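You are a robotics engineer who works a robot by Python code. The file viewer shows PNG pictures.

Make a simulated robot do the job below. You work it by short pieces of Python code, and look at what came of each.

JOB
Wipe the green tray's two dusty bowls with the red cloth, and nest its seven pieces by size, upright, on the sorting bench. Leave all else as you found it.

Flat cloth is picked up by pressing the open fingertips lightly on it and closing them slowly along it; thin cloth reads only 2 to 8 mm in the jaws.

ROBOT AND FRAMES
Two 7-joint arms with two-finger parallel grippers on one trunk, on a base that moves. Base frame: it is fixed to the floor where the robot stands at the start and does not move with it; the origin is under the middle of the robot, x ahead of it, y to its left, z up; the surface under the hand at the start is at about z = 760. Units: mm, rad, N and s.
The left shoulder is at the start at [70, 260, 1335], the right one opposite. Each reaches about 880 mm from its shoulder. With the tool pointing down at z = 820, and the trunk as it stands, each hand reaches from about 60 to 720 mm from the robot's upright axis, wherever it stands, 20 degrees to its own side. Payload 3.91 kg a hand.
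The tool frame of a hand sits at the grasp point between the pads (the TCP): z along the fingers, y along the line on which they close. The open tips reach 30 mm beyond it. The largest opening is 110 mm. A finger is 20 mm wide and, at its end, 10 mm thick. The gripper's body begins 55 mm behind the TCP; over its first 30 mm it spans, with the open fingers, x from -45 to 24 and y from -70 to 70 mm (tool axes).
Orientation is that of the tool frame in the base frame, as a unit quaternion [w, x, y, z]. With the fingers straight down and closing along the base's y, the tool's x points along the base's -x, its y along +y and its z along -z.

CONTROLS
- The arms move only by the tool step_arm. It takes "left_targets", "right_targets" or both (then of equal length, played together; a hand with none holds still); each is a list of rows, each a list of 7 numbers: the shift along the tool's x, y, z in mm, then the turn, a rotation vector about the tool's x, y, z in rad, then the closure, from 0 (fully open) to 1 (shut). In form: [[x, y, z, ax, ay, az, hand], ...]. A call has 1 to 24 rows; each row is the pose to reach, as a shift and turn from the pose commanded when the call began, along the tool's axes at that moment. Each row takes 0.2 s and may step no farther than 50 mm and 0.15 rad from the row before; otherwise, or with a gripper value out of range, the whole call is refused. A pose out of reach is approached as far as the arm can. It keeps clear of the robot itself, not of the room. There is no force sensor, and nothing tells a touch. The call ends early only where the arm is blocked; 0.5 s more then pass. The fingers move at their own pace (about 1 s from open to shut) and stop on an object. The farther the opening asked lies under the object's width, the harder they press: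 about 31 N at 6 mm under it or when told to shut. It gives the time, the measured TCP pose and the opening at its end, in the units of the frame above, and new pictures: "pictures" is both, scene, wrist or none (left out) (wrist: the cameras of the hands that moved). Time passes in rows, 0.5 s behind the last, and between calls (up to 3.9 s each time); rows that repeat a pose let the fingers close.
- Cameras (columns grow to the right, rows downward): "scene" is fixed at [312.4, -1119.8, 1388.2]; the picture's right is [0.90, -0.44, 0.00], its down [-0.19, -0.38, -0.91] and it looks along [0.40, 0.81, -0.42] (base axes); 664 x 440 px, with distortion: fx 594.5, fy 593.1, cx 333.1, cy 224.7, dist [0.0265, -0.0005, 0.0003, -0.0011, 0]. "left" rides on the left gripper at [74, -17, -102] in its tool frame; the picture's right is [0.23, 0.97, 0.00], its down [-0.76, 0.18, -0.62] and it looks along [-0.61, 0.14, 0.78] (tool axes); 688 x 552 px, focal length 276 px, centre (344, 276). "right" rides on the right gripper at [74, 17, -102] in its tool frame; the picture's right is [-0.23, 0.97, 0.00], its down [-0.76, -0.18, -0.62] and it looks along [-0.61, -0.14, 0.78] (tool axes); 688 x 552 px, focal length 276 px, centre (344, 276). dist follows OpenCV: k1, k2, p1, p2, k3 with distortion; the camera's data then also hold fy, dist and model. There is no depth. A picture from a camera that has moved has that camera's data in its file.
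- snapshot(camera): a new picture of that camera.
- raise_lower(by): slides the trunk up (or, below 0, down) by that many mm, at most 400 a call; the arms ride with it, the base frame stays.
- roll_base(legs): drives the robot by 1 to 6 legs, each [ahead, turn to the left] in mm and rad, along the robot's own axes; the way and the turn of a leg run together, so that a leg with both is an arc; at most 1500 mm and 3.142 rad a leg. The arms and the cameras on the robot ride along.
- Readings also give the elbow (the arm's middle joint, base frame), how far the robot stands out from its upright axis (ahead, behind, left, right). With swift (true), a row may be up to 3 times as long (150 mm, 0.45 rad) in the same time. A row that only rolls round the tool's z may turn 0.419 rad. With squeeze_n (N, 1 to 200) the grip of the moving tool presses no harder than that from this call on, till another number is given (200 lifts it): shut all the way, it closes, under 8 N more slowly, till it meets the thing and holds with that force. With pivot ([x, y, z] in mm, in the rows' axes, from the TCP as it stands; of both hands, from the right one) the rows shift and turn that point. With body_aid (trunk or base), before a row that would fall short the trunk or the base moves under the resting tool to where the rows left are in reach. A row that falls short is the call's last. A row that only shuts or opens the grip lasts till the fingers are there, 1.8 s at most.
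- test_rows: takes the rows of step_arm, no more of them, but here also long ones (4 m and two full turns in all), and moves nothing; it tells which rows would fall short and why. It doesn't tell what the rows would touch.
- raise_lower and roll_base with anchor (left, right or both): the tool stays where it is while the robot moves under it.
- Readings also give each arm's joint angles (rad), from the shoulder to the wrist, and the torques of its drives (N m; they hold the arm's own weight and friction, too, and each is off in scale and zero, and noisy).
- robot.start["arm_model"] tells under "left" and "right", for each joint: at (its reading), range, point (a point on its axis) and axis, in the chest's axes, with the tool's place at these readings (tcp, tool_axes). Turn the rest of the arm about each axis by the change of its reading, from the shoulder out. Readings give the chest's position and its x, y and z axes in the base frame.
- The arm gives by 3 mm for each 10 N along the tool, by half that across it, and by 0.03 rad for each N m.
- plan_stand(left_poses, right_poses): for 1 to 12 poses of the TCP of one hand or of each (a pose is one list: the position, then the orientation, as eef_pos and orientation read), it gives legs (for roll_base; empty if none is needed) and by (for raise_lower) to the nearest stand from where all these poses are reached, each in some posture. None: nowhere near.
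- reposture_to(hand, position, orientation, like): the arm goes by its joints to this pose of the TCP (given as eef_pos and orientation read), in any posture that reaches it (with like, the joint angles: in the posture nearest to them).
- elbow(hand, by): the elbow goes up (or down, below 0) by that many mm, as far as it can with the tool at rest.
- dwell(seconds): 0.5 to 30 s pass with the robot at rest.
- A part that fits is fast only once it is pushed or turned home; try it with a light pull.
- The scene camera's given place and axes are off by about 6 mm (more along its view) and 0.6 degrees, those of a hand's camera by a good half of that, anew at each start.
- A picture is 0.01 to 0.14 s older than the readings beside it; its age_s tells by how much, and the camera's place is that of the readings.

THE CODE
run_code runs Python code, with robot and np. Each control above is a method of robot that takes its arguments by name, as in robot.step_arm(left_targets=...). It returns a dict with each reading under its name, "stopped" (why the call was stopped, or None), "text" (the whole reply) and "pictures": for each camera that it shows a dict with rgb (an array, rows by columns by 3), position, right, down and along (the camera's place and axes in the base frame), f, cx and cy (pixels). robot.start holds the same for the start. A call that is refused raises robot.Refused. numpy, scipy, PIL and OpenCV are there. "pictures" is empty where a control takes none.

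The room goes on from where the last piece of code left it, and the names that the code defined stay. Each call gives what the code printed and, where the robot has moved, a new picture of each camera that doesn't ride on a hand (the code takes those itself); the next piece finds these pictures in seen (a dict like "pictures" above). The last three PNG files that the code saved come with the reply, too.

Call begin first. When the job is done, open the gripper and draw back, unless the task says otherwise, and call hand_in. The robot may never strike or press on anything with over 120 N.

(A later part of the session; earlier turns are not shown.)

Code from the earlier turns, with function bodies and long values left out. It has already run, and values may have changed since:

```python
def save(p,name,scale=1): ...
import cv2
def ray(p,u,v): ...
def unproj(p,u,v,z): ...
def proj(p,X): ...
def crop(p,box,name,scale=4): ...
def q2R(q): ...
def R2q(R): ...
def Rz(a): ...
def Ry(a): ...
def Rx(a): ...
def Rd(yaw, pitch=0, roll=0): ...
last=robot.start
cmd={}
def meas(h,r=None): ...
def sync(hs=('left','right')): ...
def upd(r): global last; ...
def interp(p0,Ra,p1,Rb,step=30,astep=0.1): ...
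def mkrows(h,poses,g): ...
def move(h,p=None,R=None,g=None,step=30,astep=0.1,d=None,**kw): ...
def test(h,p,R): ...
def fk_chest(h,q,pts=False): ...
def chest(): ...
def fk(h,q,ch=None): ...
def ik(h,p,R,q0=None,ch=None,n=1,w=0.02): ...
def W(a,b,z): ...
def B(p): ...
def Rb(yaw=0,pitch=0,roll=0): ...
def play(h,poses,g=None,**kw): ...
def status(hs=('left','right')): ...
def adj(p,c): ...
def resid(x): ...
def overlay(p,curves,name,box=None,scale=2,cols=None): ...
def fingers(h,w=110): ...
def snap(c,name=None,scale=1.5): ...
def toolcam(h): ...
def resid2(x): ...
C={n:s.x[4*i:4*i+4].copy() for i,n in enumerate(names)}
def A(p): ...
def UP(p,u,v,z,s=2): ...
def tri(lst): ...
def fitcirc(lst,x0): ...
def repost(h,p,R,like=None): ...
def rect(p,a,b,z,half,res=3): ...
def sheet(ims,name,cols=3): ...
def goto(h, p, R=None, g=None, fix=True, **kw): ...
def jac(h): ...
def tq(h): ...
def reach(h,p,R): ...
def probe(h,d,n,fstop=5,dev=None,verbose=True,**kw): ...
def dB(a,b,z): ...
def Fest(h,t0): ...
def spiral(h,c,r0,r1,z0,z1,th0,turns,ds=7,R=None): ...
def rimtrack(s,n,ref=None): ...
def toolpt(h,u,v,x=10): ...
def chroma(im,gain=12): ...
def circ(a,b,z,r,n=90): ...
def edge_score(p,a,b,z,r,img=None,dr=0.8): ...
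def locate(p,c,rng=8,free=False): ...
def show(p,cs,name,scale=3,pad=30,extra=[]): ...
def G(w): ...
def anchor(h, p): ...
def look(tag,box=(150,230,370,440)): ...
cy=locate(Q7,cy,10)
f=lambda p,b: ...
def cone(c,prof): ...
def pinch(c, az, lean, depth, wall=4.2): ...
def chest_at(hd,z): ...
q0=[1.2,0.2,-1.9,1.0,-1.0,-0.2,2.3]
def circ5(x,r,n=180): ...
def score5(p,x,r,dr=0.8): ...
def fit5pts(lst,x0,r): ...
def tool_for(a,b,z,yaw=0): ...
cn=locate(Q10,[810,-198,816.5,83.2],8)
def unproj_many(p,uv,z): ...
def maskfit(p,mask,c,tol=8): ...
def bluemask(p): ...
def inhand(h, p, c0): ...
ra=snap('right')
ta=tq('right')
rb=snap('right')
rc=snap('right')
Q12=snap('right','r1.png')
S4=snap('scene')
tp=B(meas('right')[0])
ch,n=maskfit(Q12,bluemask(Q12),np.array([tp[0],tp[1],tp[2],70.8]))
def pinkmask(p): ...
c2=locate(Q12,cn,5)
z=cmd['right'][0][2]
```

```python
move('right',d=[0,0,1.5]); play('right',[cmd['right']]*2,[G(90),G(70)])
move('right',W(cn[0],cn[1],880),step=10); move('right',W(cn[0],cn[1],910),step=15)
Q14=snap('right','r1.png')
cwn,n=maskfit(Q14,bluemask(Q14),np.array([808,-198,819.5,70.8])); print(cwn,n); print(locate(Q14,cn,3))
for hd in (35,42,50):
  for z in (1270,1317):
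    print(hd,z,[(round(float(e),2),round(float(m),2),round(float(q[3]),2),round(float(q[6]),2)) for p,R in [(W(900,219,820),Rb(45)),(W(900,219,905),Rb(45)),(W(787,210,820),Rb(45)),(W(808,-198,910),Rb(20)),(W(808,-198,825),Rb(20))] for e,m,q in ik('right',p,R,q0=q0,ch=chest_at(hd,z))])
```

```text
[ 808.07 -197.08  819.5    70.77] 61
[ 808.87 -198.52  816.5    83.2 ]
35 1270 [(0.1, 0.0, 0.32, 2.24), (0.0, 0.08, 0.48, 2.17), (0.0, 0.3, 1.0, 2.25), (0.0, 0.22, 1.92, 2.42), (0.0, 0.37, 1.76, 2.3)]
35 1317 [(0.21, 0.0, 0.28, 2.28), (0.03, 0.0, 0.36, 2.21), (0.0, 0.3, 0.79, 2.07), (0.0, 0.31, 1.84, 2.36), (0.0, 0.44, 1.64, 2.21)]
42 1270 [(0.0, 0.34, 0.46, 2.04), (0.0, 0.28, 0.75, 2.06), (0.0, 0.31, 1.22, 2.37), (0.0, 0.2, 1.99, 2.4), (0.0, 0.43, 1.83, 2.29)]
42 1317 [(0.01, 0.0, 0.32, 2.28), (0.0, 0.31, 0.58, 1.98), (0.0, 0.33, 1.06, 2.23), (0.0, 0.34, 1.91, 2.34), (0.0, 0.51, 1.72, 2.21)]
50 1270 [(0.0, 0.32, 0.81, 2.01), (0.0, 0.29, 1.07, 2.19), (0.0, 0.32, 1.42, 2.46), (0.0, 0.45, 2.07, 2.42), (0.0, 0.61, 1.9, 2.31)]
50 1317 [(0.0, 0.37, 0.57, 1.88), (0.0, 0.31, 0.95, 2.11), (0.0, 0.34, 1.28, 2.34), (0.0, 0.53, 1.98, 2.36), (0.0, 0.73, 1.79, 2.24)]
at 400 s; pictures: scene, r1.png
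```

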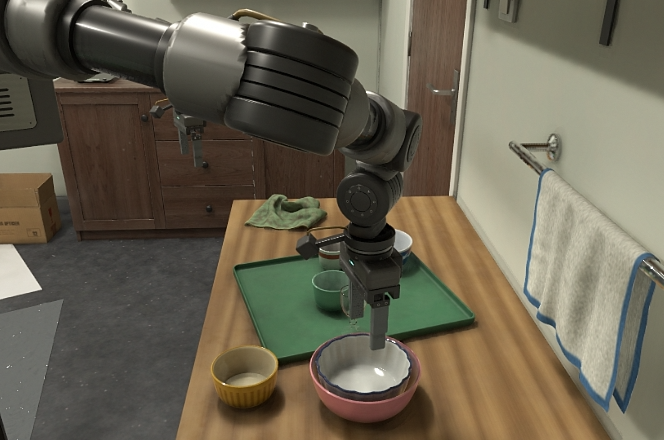

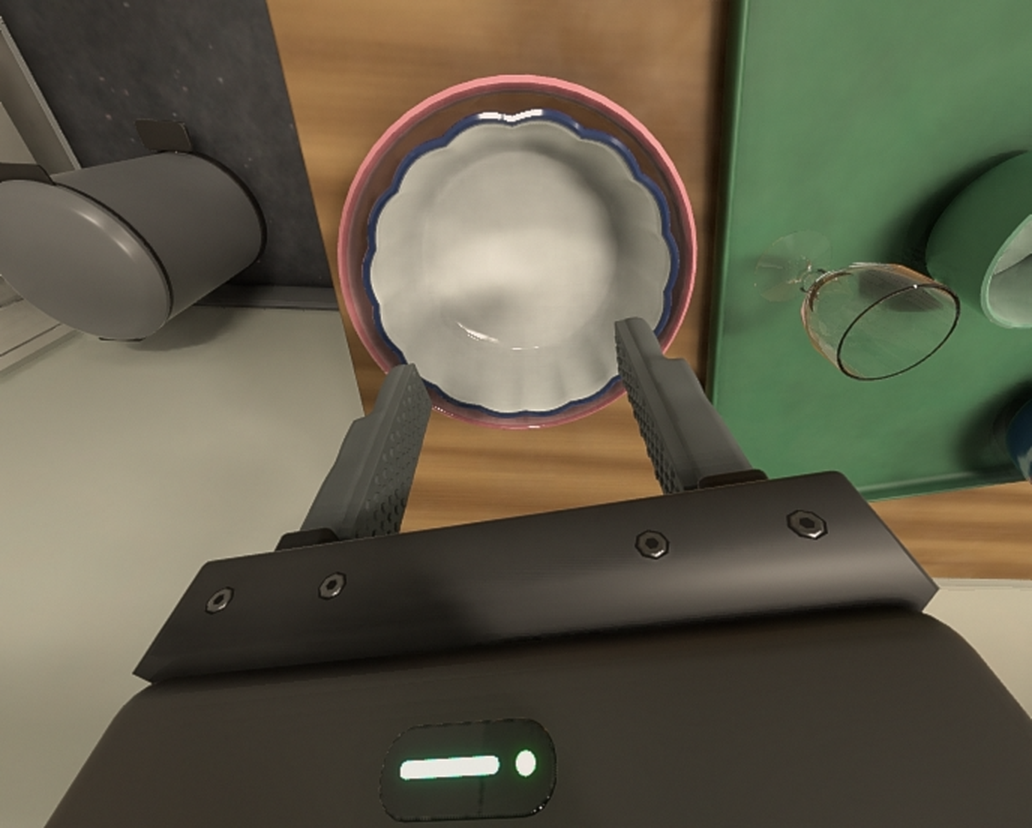

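```python
move('right',W(808,-198,920))
r=upd(robot.roll_base(legs=[[0,float(np.radians(25.5))]])); upd(robot.dwell(seconds=1)); sync(); status(); print(last['robot x, y, heading'])
p=W(900,219,890)
if reach('right',p,Rb(45)): move('right',p,Rb(45),step=20)
status(['right'])
Q15=snap('right','r1.png'); cb=locate(Q15,C['blue'],6); print(cb); show(Q15,[cb],'a.png',3)
print(reach('right',W(cb[0],cb[1],818),Rb(45)))
```

```text
left B [145.35 668.12 898.9 ] err [0. 0. 0.] rerr [0. 0. 0.] w 109.7 q [ 1.28  1.04 -1.71  1.53 -1.17 -0.13  2.06] elb [ -49.  582. 1262.]
right B [833.91  75.8  921.6 ] err [0. 0. 0.] rerr [0. 0. 0.] w 70.3 q [ 1.4   1.   -1.84  1.71 -1.17 -0.15  2.43] elb [ 827. -141. 1281.]
[188.2, -79.8, 0.483]
right B [900.27 219.96 887.9 ] err [ 0.27  0.96 -2.1 ] rerr [-0.19  0.29  0.03] w 70.3 q [ 1.36  0.52 -1.87  0.87 -1.15  0.12  2.05] elb [ 794.   33. 1249.]
[901.2  218.34 815.17  61.7 ]
True
at 406 s; pictures: scene, r1.png, a.png
```

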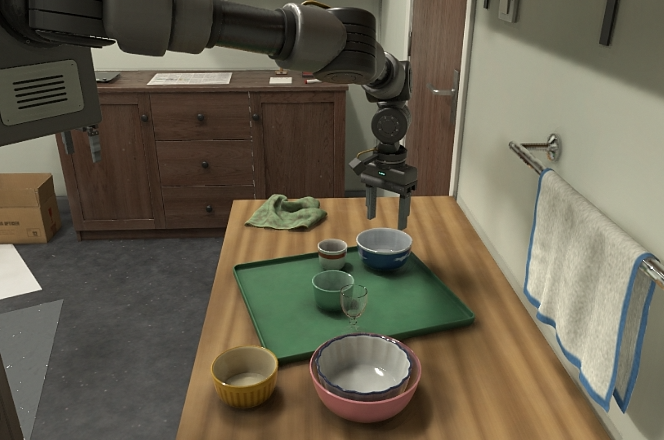

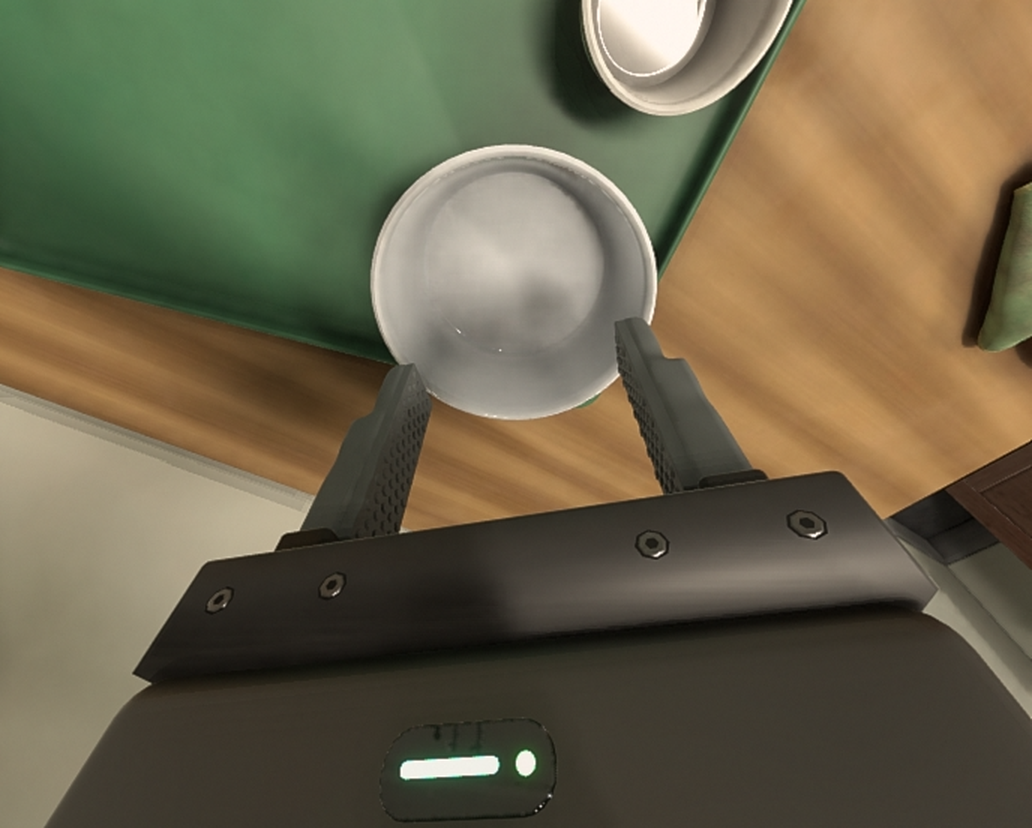

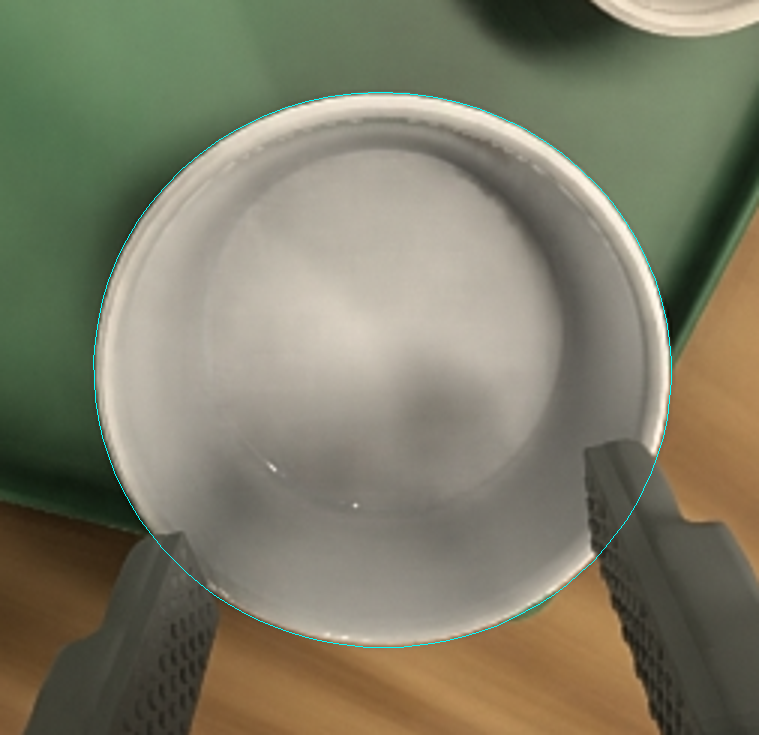

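```python
def spread(h,w0,wmax,over=3.0):
    w=w0
    while w<=wmax:
        move(h,g=G(w)); m=last[h+'_gripper_width']; print('  spread',w,m)
        if w-m>over: return True
        w+=3.5
    return False
def lifttest(h,box=(160,70,530,380)):
    ra=snap(h); ta=tq(h)
    move(h,d=[0,0,8],step=2); status([h]); print(Fest(h,ta))
    rb=snap(h); upd(robot.dwell(seconds=2)); print(last[h+'_gripper_width']); rc=snap(h)
    sheet([cv2.resize(x['rgb'][box[1]:box[3],box[0]:box[2]],None,fx=1.3,fy=1.3,interpolation=cv2.INTER_CUBIC) for x in (ra,rb,rc)],'a.png')
anchor('right',Q15)
move('right',W(cb[0],cb[1],865),g=G(64),step=10); move('right',W(cb[0],cb[1],821),step=8); status(['right'])
zb=meas('right')[0][2]
assert spread('right',73,95)
lifttest('right'); crop(snap('scene'),(300,170,460,290),'b.png',5)
```

```text
anchor [902.04 220.68 888.07] cmd was [900. 219. 890.]
right B [899.37 218.19 820.2 ] err [-1.83 -0.15 -0.8 ] rerr [-0.25  0.38  0.03] w 64.3 q [ 1.25  0.42 -1.96  0.64 -1.02  0.21  2.  ] elb [ 762.   57. 1201.]
  spread 73 73.3
  spread 76.5 76.5
  spread 80.0 79.6
  spread 83.5 80.4
right B [898.61 218.2  828.  ] err [-2.59 -0.13 -1.  ] rerr [-0.29 -0.19  0.03] w 80.4 q [ 1.26  0.44 -1.94  0.7  -1.03  0.17  2.02] elb [ 770.   53. 1206.]
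[0.6 0.6 3.3]
80.4
at 413 s; pictures: scene, a.png, b.png
```

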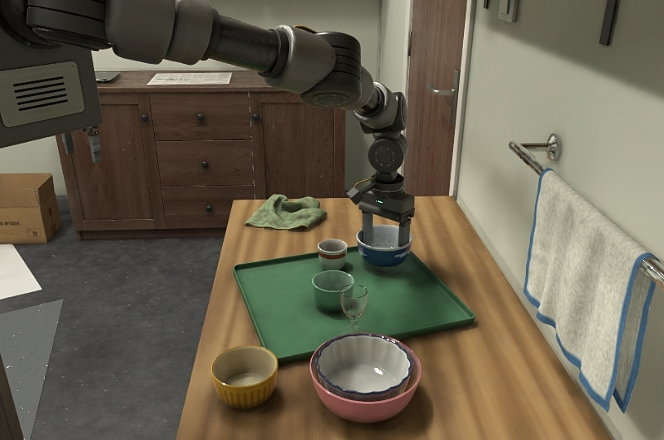

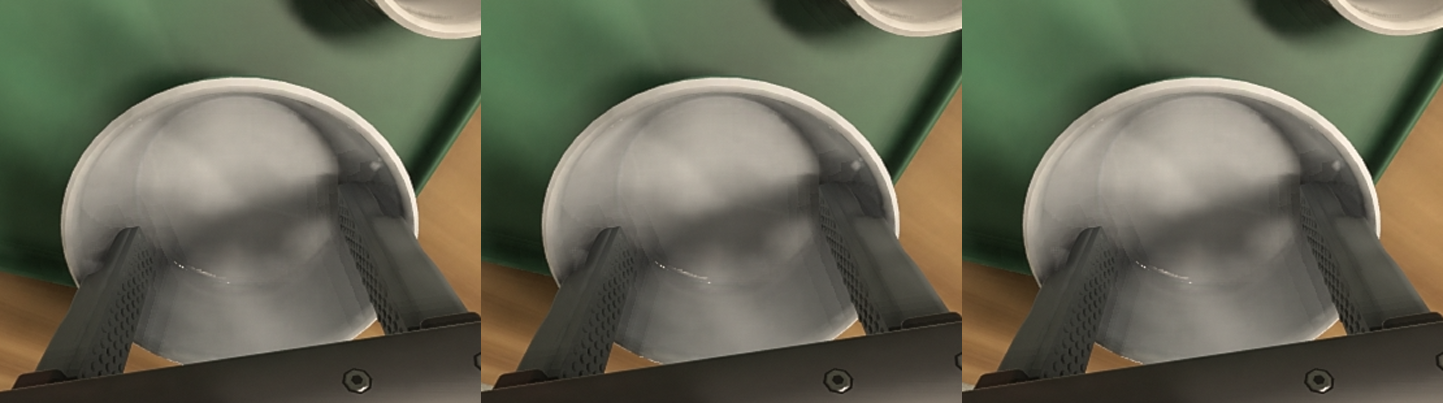

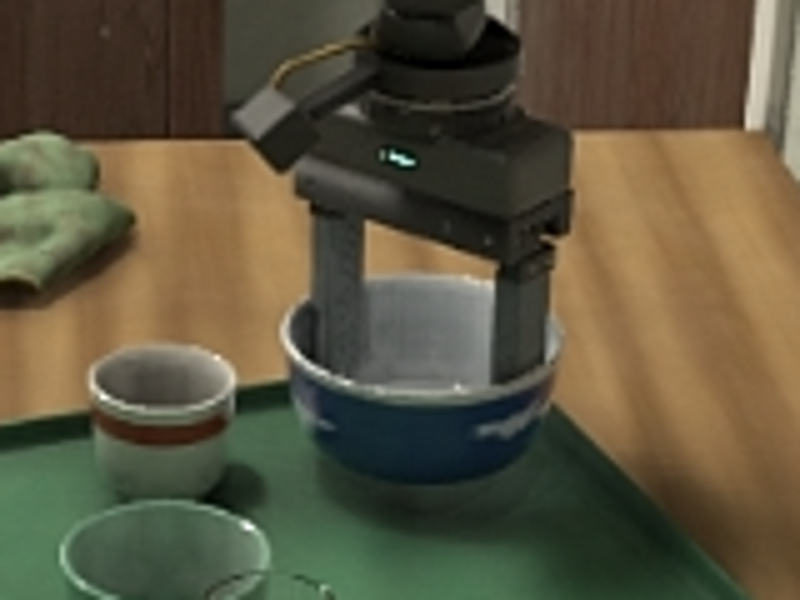

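```python
sync(['right'])
move('right',W(900,219,910),step=10)
for p,R in [(W(925,0,912),Rb(40)),(W(900,-160,912),Rb(30)),(W(cwn[0],cwn[1],912),Rb(25))]:
    assert reach('right',p,R); move('right',p,R,step=15)
move('right',W(cwn[0],cwn[1],885),step=8); status(['right'])
Q16=snap('right','r1.png'); S4=snap('scene')
tp=B(meas('right')[0]); ch=locate(Q16,[tp[0],tp[1],tp[2]-(zb-815.2),61.7],4); print('held',ch)
c2=locate(Q16,cn,4); print('pink',c2,cn); show(Q16,[c2,ch],'a.png',3)
crop(S4,(280,270,460,440),'b.png',5)
```

```text
right B [ 809.85 -198.65  883.5 ] err [ 1.78 -1.57 -1.5 ] rerr [0.12 0.3  0.16] w 80.5 q [ 1.17  1.62 -1.94  1.91 -0.82 -0.21  2.19] elb [ 742. -359. 1312.]
held [ 811.09 -198.8   878.5    61.7 ]
pink [ 809.19 -199.5   816.5    83.2 ] [ 808.34 -198.47  816.5    83.2 ]
at 425 s; pictures: scene, r1.png, a.png, b.png
```

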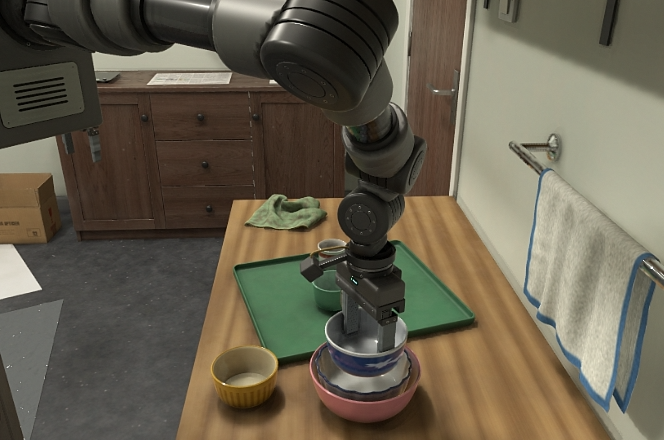

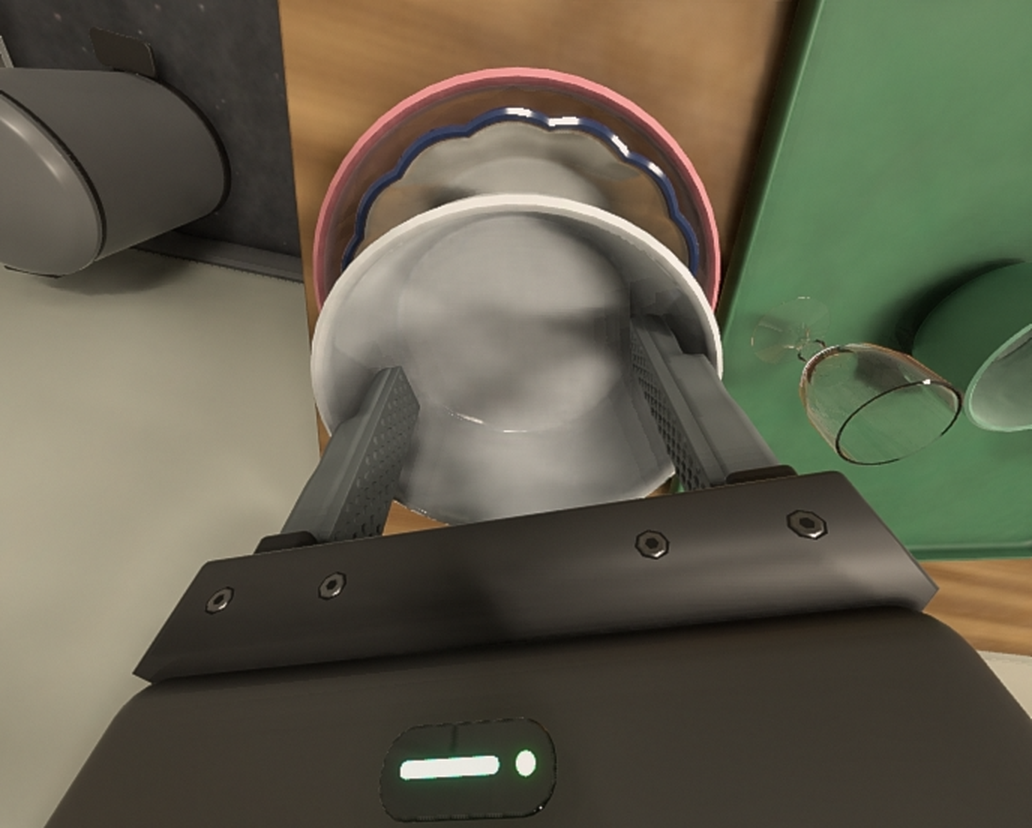

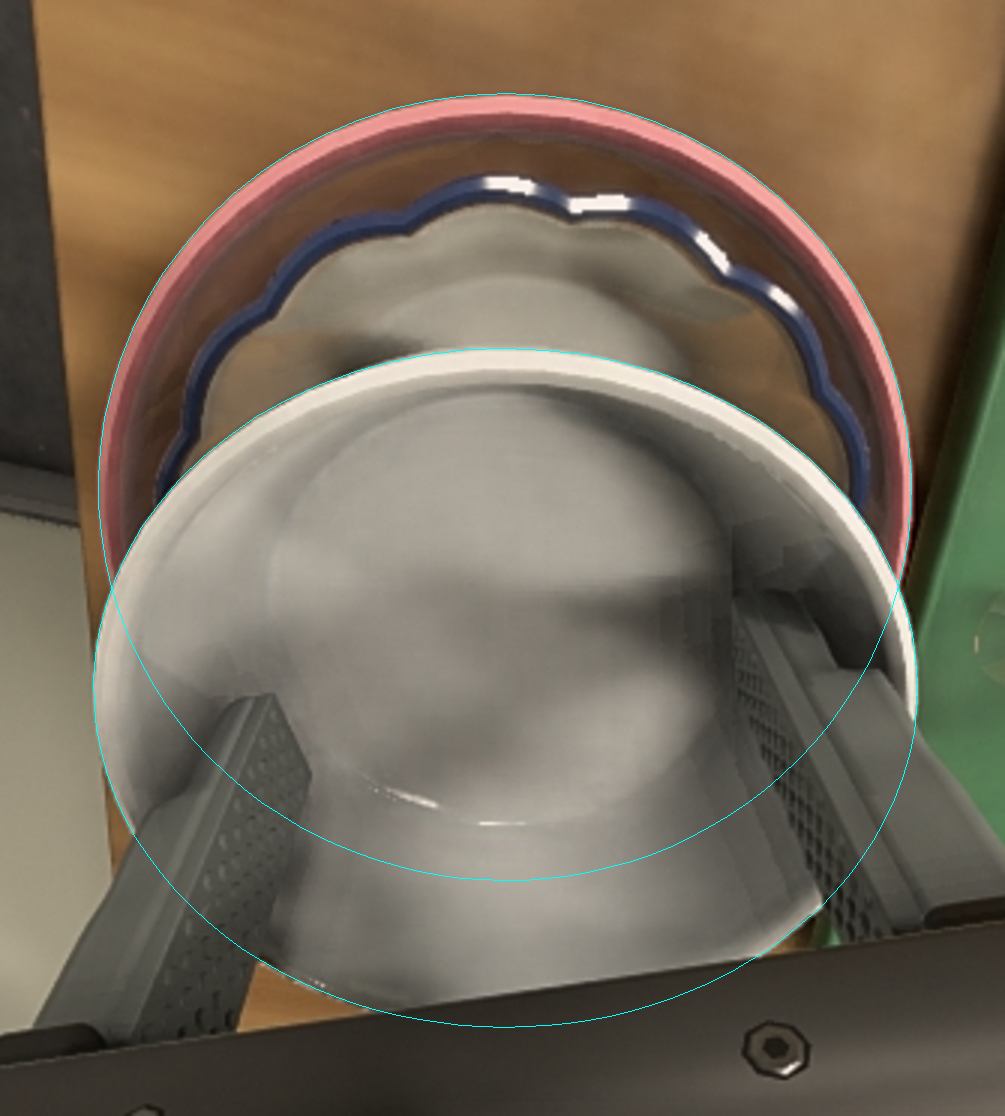

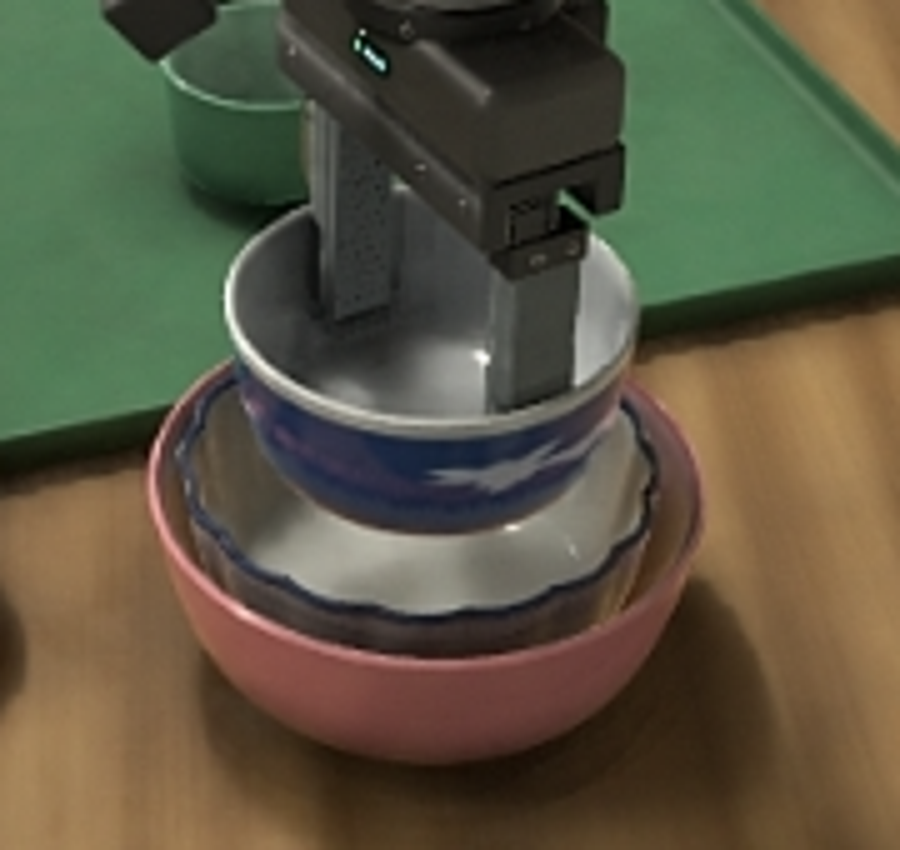

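```python
move('right',d=dB(-2.5,0.7,0))
z=cmd['right'][0][2]; move('right',d=[0,0,843-z],step=6)
t0=probe('right',[0,0,-1.5],16,fstop=5)
Q13=snap('right','r1.png'); crop(snap('scene'),(280,270,460,440),'b.png',5)
```

```text
cmd [ 805.57 -196.38  841.5 ] err [ 1.5  -1.04 -0.8 ] F [0. 0. 0.] tq [ 6.24  8.78  5.94  0.5  -0.03  0.2   0.04]
cmd [ 805.57 -196.38  840.  ] err [ 2.34 -0.69 -2.6 ] F [-1.1 -0.5  2.7] tq [ 6.92  9.37  4.96  1.09  0.09 -0.03  0.01]
cmd [ 805.57 -196.38  838.5 ] err [ 1.03 -1.45 -0.1 ] F [-0.3 -0.5 -1.1] tq [6.05 9.19 5.04 0.69 0.1  0.24 0.05]
cmd [ 805.57 -196.38  837.  ] err [ 1.65 -0.33 -2.2 ] F [ 0.4  0.4 -3.6] tq [6.19 8.42 4.93 0.53 0.09 0.1  0.  ]
cmd [ 805.57 -196.38  835.5 ] err [ 0.23 -1.34 -1.3 ] F [-0.4 -0.7 -0.2] tq [ 6.25  9.43  4.52  0.86  0.08 -0.1   0.05]
cmd [ 805.57 -196.38  834.  ] err [ 1.54 -0.59 -0.9 ] F [-0.4 -0.3 -0.8] tq [ 6.02  9.15  4.9   0.78  0.08  0.23 -0.02]
cmd [ 805.57 -196.38  832.5 ] err [ 1.66 -1.41 -1.6 ] F [ 0.2 -1.2  0.5] tq [ 5.99  9.85  5.06  0.47  0.12 -0.02  0.02]
cmd [ 805.57 -196.38  831.  ] err [ 0.67 -1.38  0.3 ] F [-0.2  0.3 -2.2] tq [6.03 8.65 5.   0.82 0.17 0.25 0.01]
cmd [ 805.57 -196.38  829.5 ] err [ 0.1  -1.29  1.5 ] F [-1.5 -0.3 -1.5] tq [5.68 8.95 4.27 1.33 0.01 0.02 0.09]
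cmd [ 805.57 -196.38  828.  ] err [ 0.15 -1.16  2.9 ] F [-0.8  0.5 -8.4] tq [4.91 7.52 4.02 0.84 0.05 0.28 0.12]
at 433 s; pictures: scene, r1.png, b.png
```

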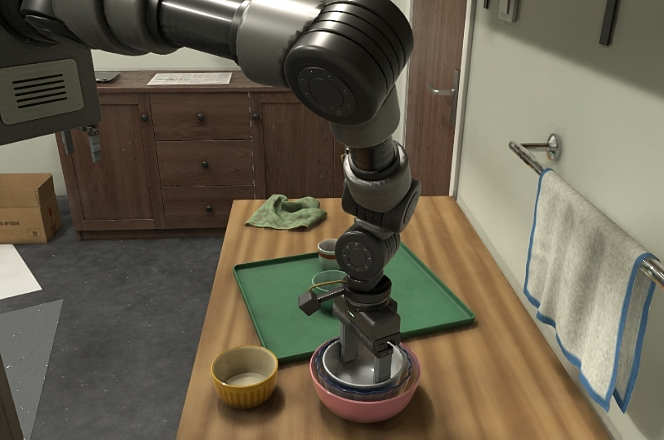

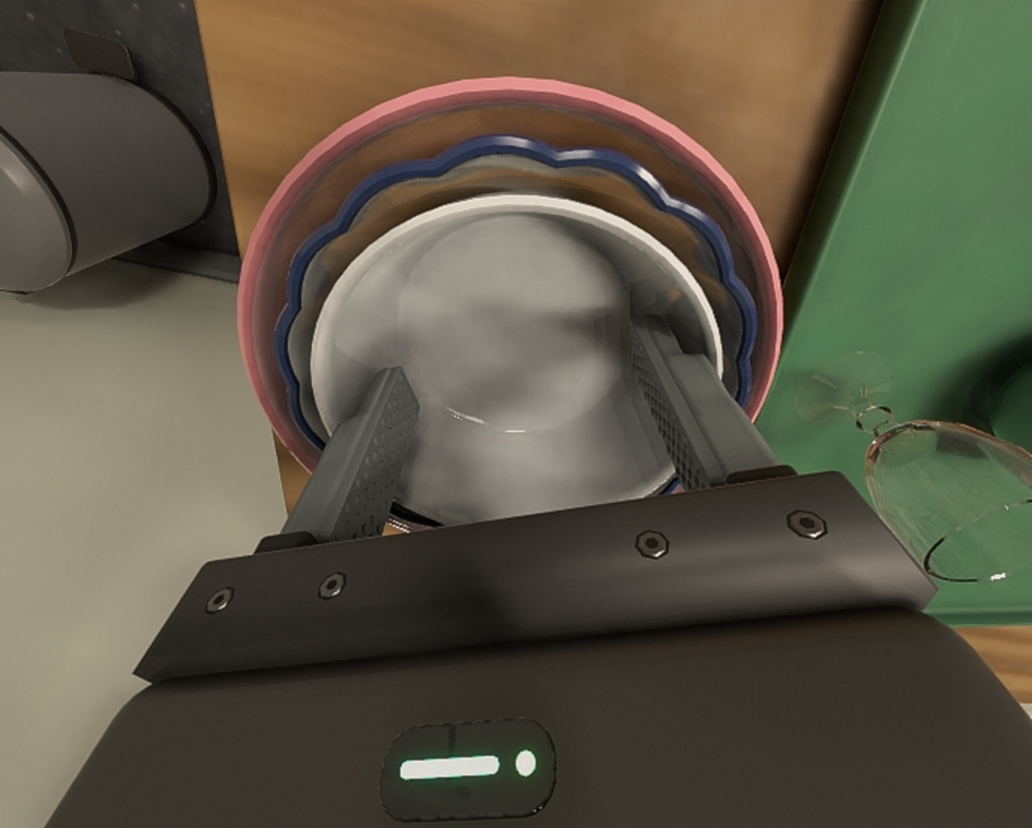

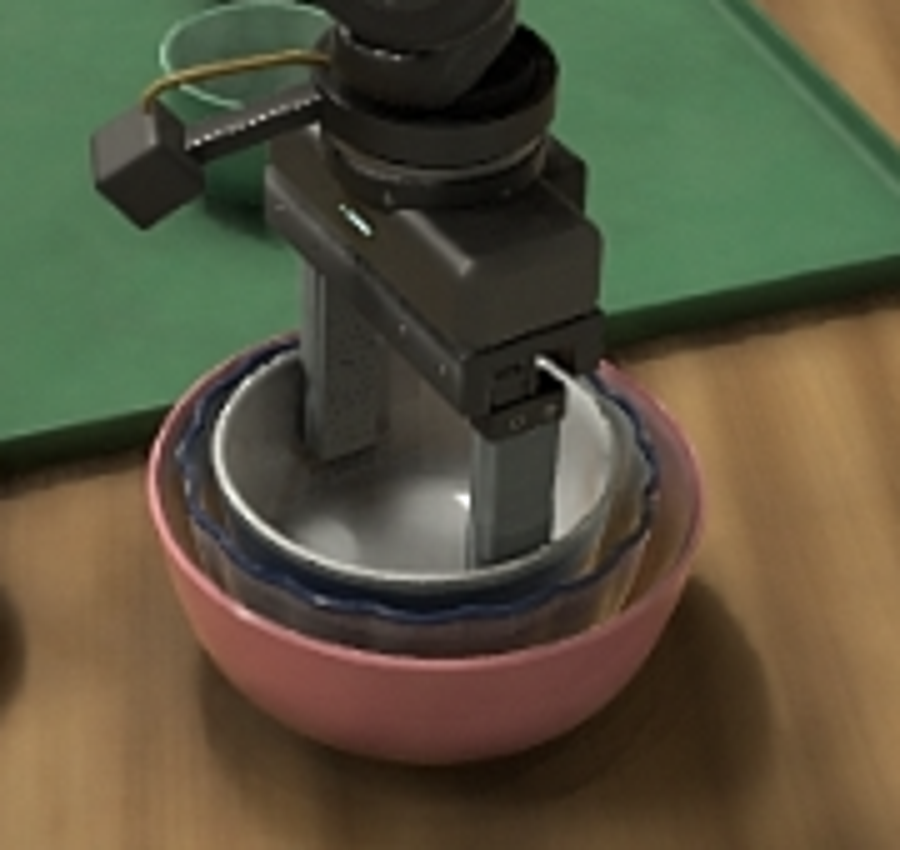

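```python
move('right',d=[0,0,2]); play('right',[cmd['right']]*2,[G(75),G(50)])
move('right',d=[0,0,55],step=10); move('right',W(808,-198,915),step=15)
Q17=snap('right','r1.png'); cbn=locate(Q17,[807,-198,826,61.7],4); c2=locate(Q17,cn,3); print(cbn,c2); show(Q17,[cbn,c2],'a.png',3)
move('right',W(830,-60,920),Rb(40),step=20)
r=upd(robot.roll_base(legs=[[0,float(np.radians(-30))]])); upd(robot.dwell(seconds=1)); sync(); status(); print(last['robot x, y, heading'])
print(reach('right',W(cy[0],cy[1],890),Rb(30)),reach('right',W(cy[0],cy[1],818),Rb(30)))
```

```text
[ 807.54 -198.05  826.     61.7 ] [ 810.7  -200.75  816.5    83.2 ]
left B [493.59 606.99 899.8 ] err [0. 0. 0.] rerr [0. 0. 0.] w 109.7 q [ 1.27  1.03 -1.71  1.52 -1.16 -0.13  2.06] elb [ 283.  629. 1264.]
right B [ 714.98 -369.75  920.4 ] err [0. 0. 0.] rerr [0. 0. 0.] w 49.4 q [ 1.31  1.35 -1.82  1.89 -1.11 -0.2   2.25] elb [ 581. -530. 1297.]
[188.2, -78.0, -0.049]
True True
at 443 s; pictures: scene, r1.png, a.png
```

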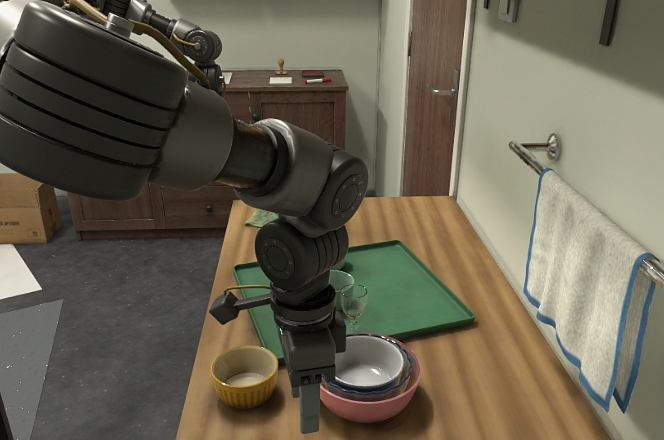

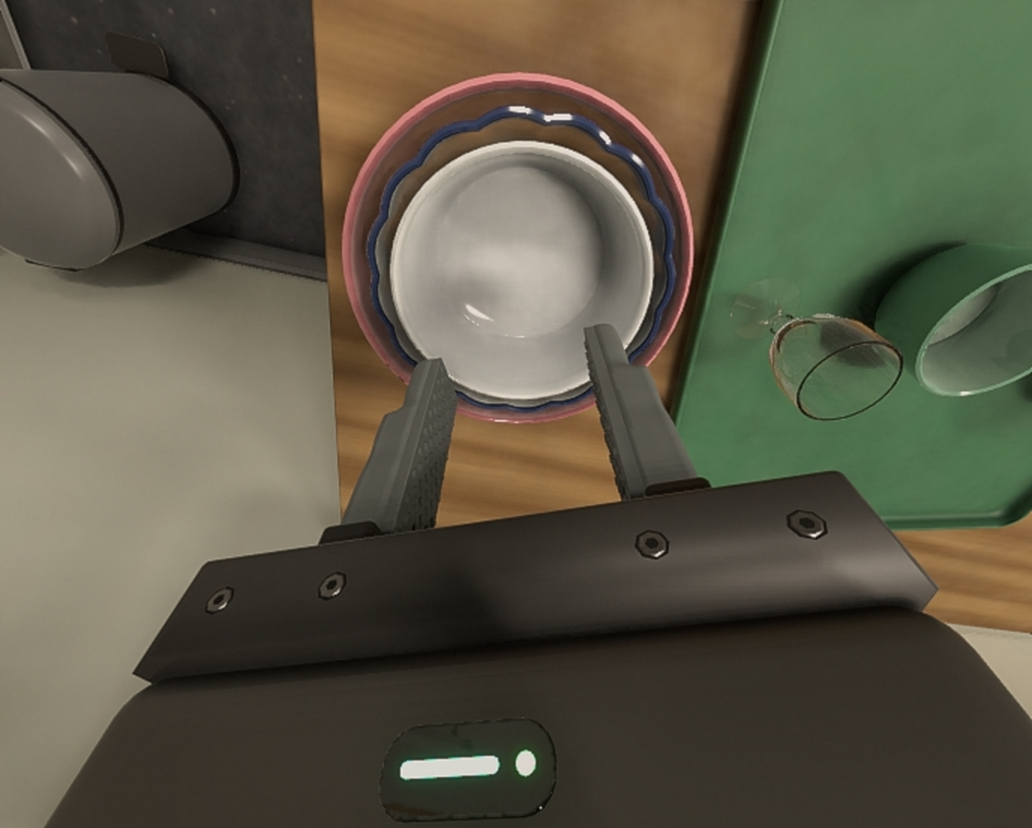

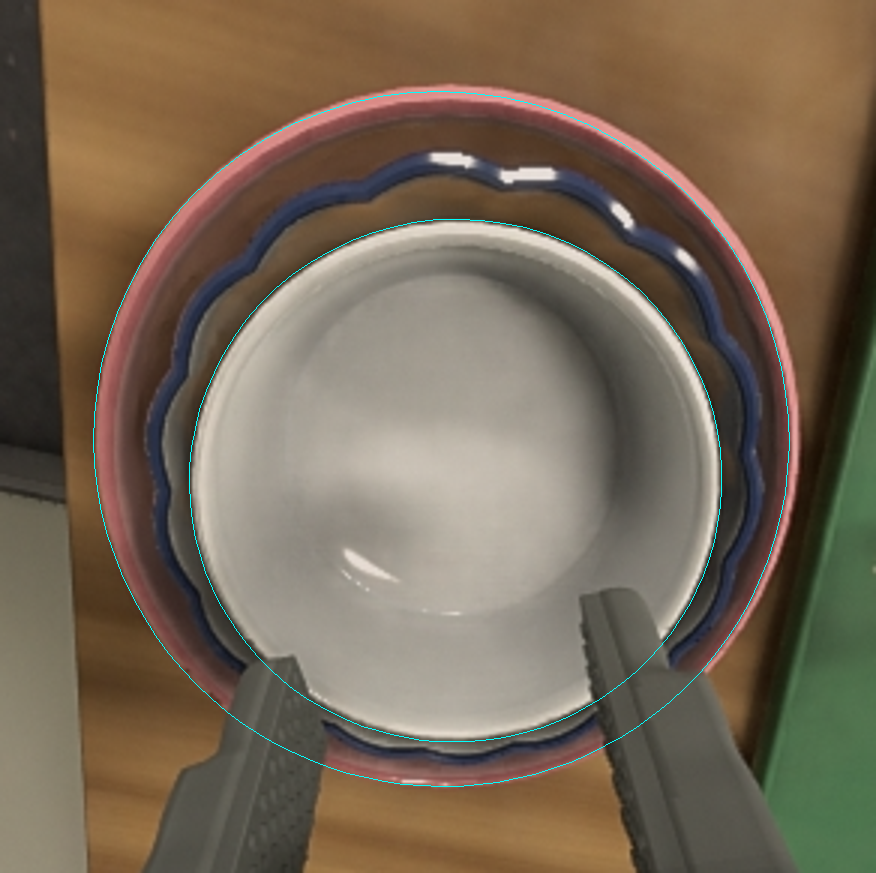

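```python
move('right',W(cy[0]+10,cy[1]+5,890),Rb(30),step=15)
Q18=snap('right'); cy=locate(Q18,cy,6); print(cy); show(Q18,[cy],'r1.png',4)
anchor('right',Q18)
move('right',W(cy[0],cy[1],860),step=10); move('right',W(cy[0],cy[1],818),step=8); status(['right'])
zy=meas('right')[0][2]
assert spread('right',58,72)
lifttest('right'); crop(snap('scene'),(180,300,340,420),'b.png',5)
```

```text
[ 629.3  -178.97  810.2    50.36]
  anchor [ 638.53 -174.06  888.07] cmd was [ 638.72 -175.12  890.  ]
right B [ 630.35 -179.21  819.4 ] err [ 1.05 -0.24  1.4 ] rerr [-0.05 -0.15 -0.25] w 49.4 q [ 1.07  0.84 -1.88  1.99 -1.05 -0.57  2.44] elb [ 668. -393. 1194.]
  spread 58 57.8
  spread 61.5 61.5
  spread 65.0 63.7
  spread 68.5 65.0
right B [ 630.11 -179.42  827.9 ] err [ 0.81 -0.45  1.9 ] rerr [-0.16 -0.2  -0.25] w 65.1 q [ 1.09  0.84 -1.87  2.01 -1.07 -0.57  2.47] elb [ 670. -392. 1193.]
[-1.1  1.9 -0.2]
65.3
at 454 s; pictures: scene, r1.png, a.png, b.png
```

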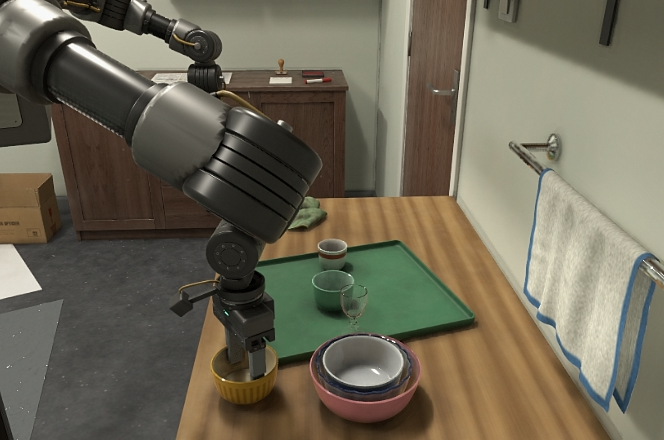

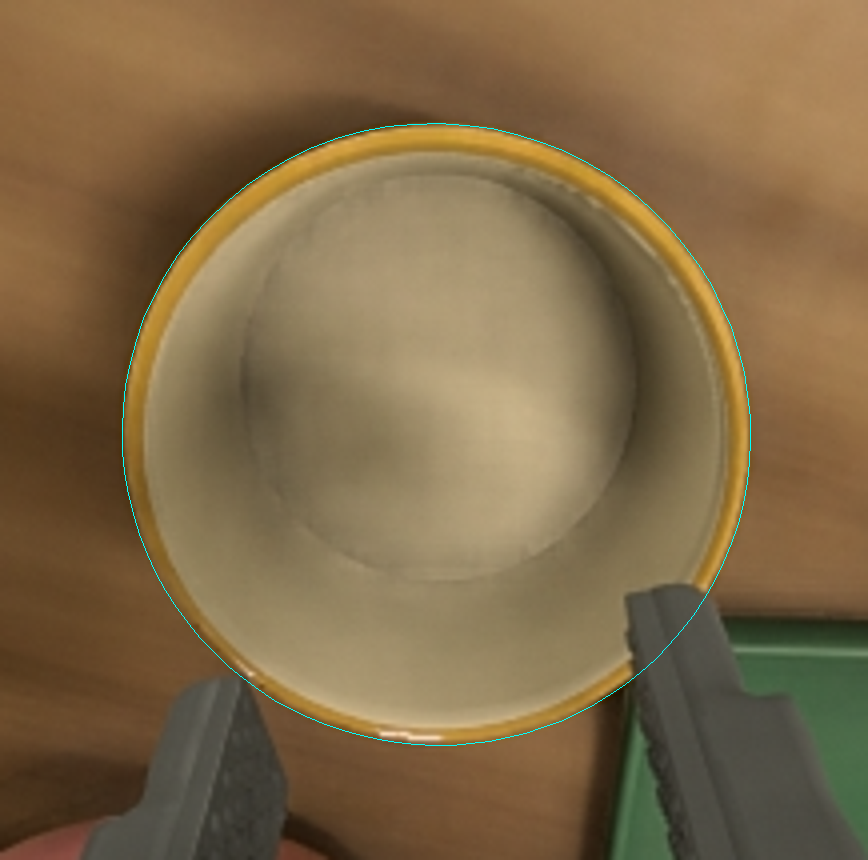

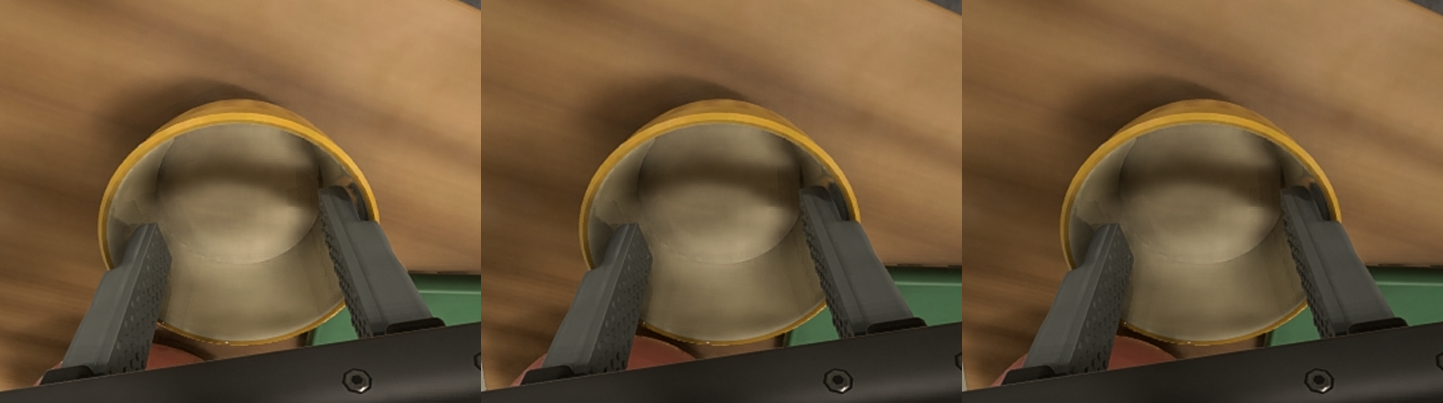

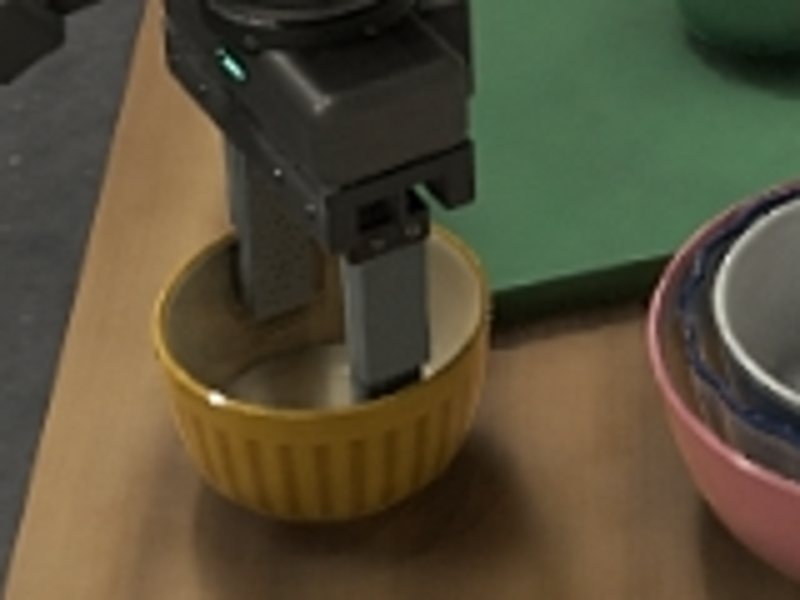

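```python
move('right',d=[0,0,80],step=10)
move('right',W(cbn[0],cbn[1],906),Rb(20),step=15)
move('right',W(cbn[0],cbn[1],892),step=7); status(['right'])
Q19=snap('right','r1.png'); S4=snap('scene')
tp=B(meas('right')[0]); ch=locate(Q19,[tp[0],tp[1],tp[2]-(zy-810.2),50.36],4); print('held',ch)
c2=locate(Q19,cbn,4); print('blue',c2,cbn); show(Q19,[c2,ch],'a.png',3)
crop(S4,(280,270,460,440),'b.png',5)
```

```text
right B [ 808.19 -199.88  893.2 ] err [ 0.65 -1.82  1.2 ] rerr [-0.11 -0.04  0.12] w 65.3 q [ 1.31  0.83 -1.77  1.55 -1.17 -0.17  2.25] elb [ 695. -384. 1254.]
held [ 808.12 -198.65  884.     50.36]
blue [ 808.49 -197.36  826.     61.7 ] [ 807.54 -198.05  826.     61.7 ]
at 460 s; pictures: scene, r1.png, a.png, b.png
```

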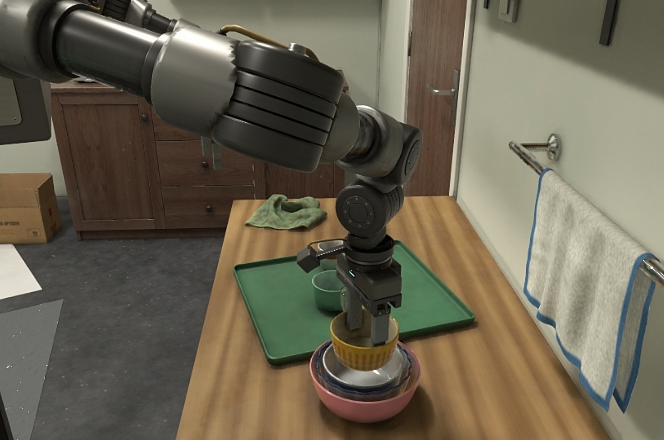

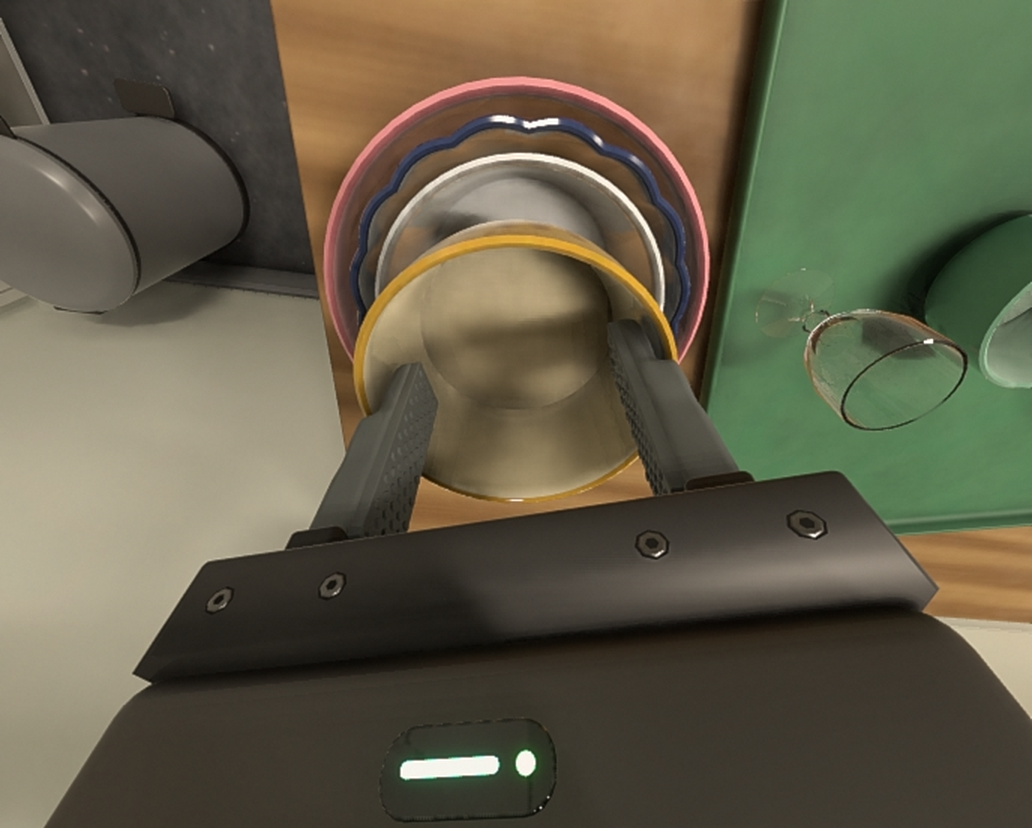

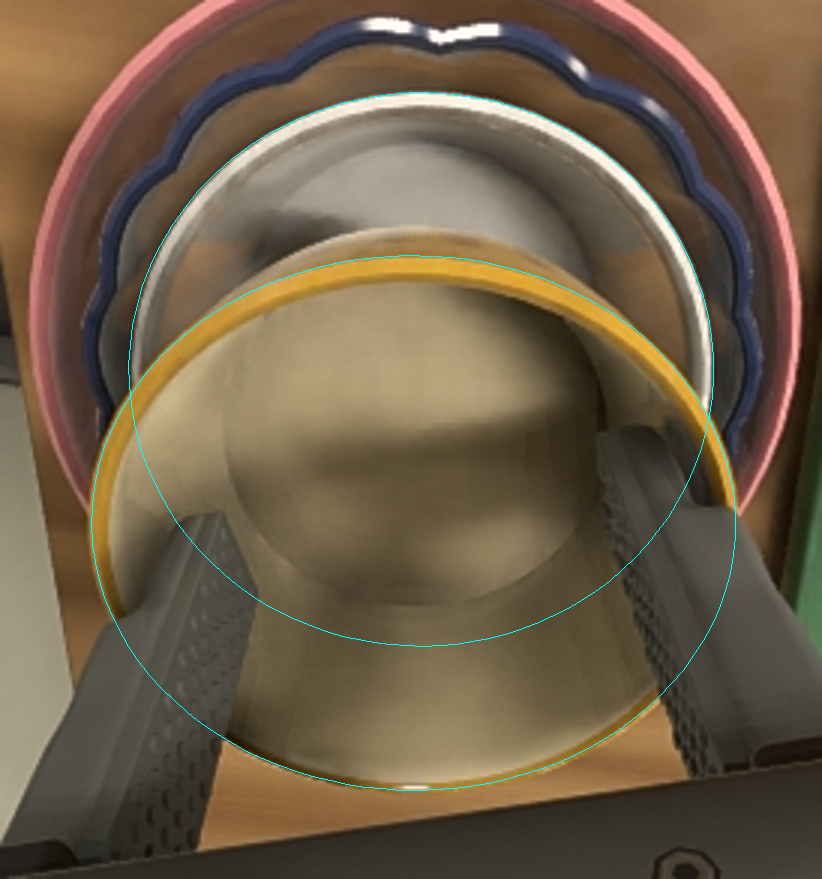

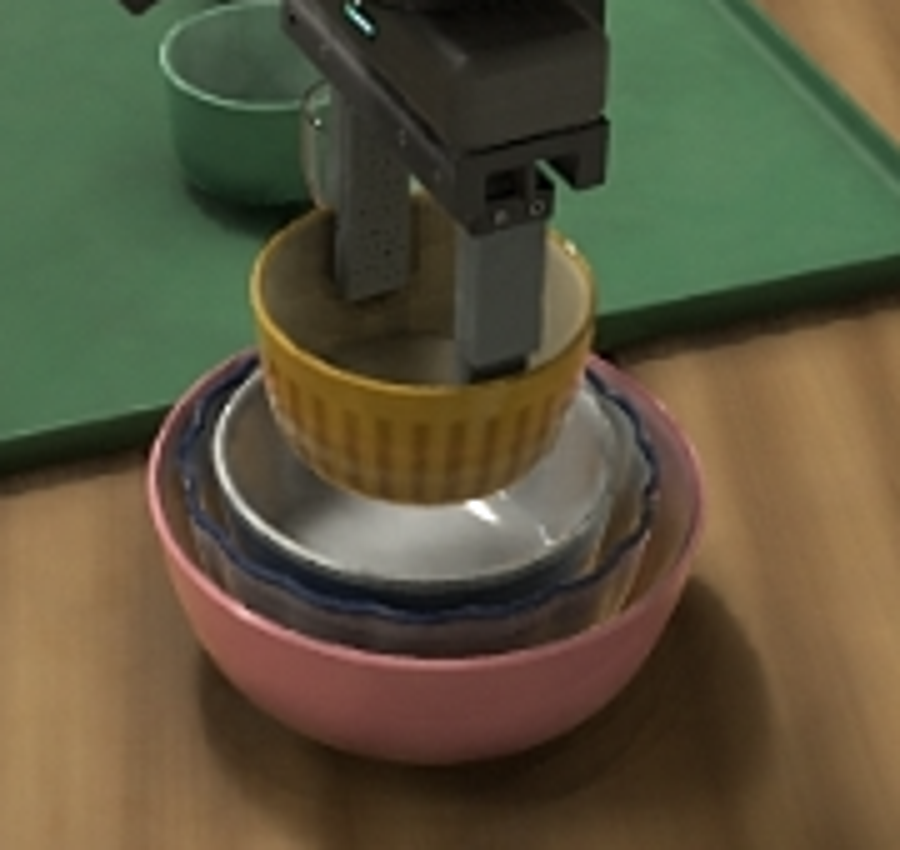

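```python
move('right',d=dB(0.4,0.8,0))
z=cmd['right'][0][2]; move('right',d=[0,0,852-z],step=6)
t0=probe('right',[0,0,-1.5],14,fstop=4.5)
Q13=snap('right','r1.png'); crop(snap('scene'),(280,270,460,440),'b.png',5)
```

```text
cmd [ 807.94 -197.25  850.5 ] err [-0.26 -2.18  1.5 ] F [0. 0. 0.] tq [20.86  3.17  7.06  0.49  0.15  0.05  0.04]
cmd [ 807.94 -197.25  849.  ] err [ 0.07 -1.4   2.2 ] F [ 0.4 -0.3  0.9] tq [21.33  3.37  7.43  0.18  0.04  0.18  0.03]
cmd [ 807.94 -197.25  847.5 ] err [-0.05 -2.42  0.6 ] F [-1.3  0.1  1.4] tq [21.07  3.31  7.39  0.99  0.09  0.05  0.07]
cmd [ 807.94 -197.25  846.  ] err [-0.15 -1.92  1.8 ] F [ 0.  -0.6  1.5] tq [21.62  3.81  7.47  0.5   0.13  0.1   0.  ]
cmd [ 807.94 -197.25  844.5 ] err [-1.22 -1.93  1.5 ] F [-0.9 -1.1  2.2] tq [21.25  4.28  7.54  0.92  0.1  -0.06  0.05]
cmd [ 807.94 -197.25  843.  ] err [-1.53 -1.19  0.4 ] F [ 0.6 -0.1 -0.1] tq [21.33  3.3   7.28  0.29  0.07  0.04  0.08]
cmd [ 807.94 -197.25  841.5 ] err [-0.27 -0.57  0.3 ] F [-1.3 -0.2  1.9] tq [21.18  3.52  7.47  1.18  0.08  0.05  0.09]
cmd [ 807.94 -197.25  840.  ] err [-1.08 -1.23  1.  ] F [-0.8 -0.1  1.4] tq [21.26  3.39  7.48  0.79 -0.06  0.2   0.07]
cmd [ 807.94 -197.25  838.5 ] err [-0.99 -1.19  2.4 ] F [ 1.8  0.1 -5.8] tq [19.12  3.26  6.96 -0.24  0.23 -0.02 -0.02]
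at 467 s; pictures: scene, r1.png, b.png
```

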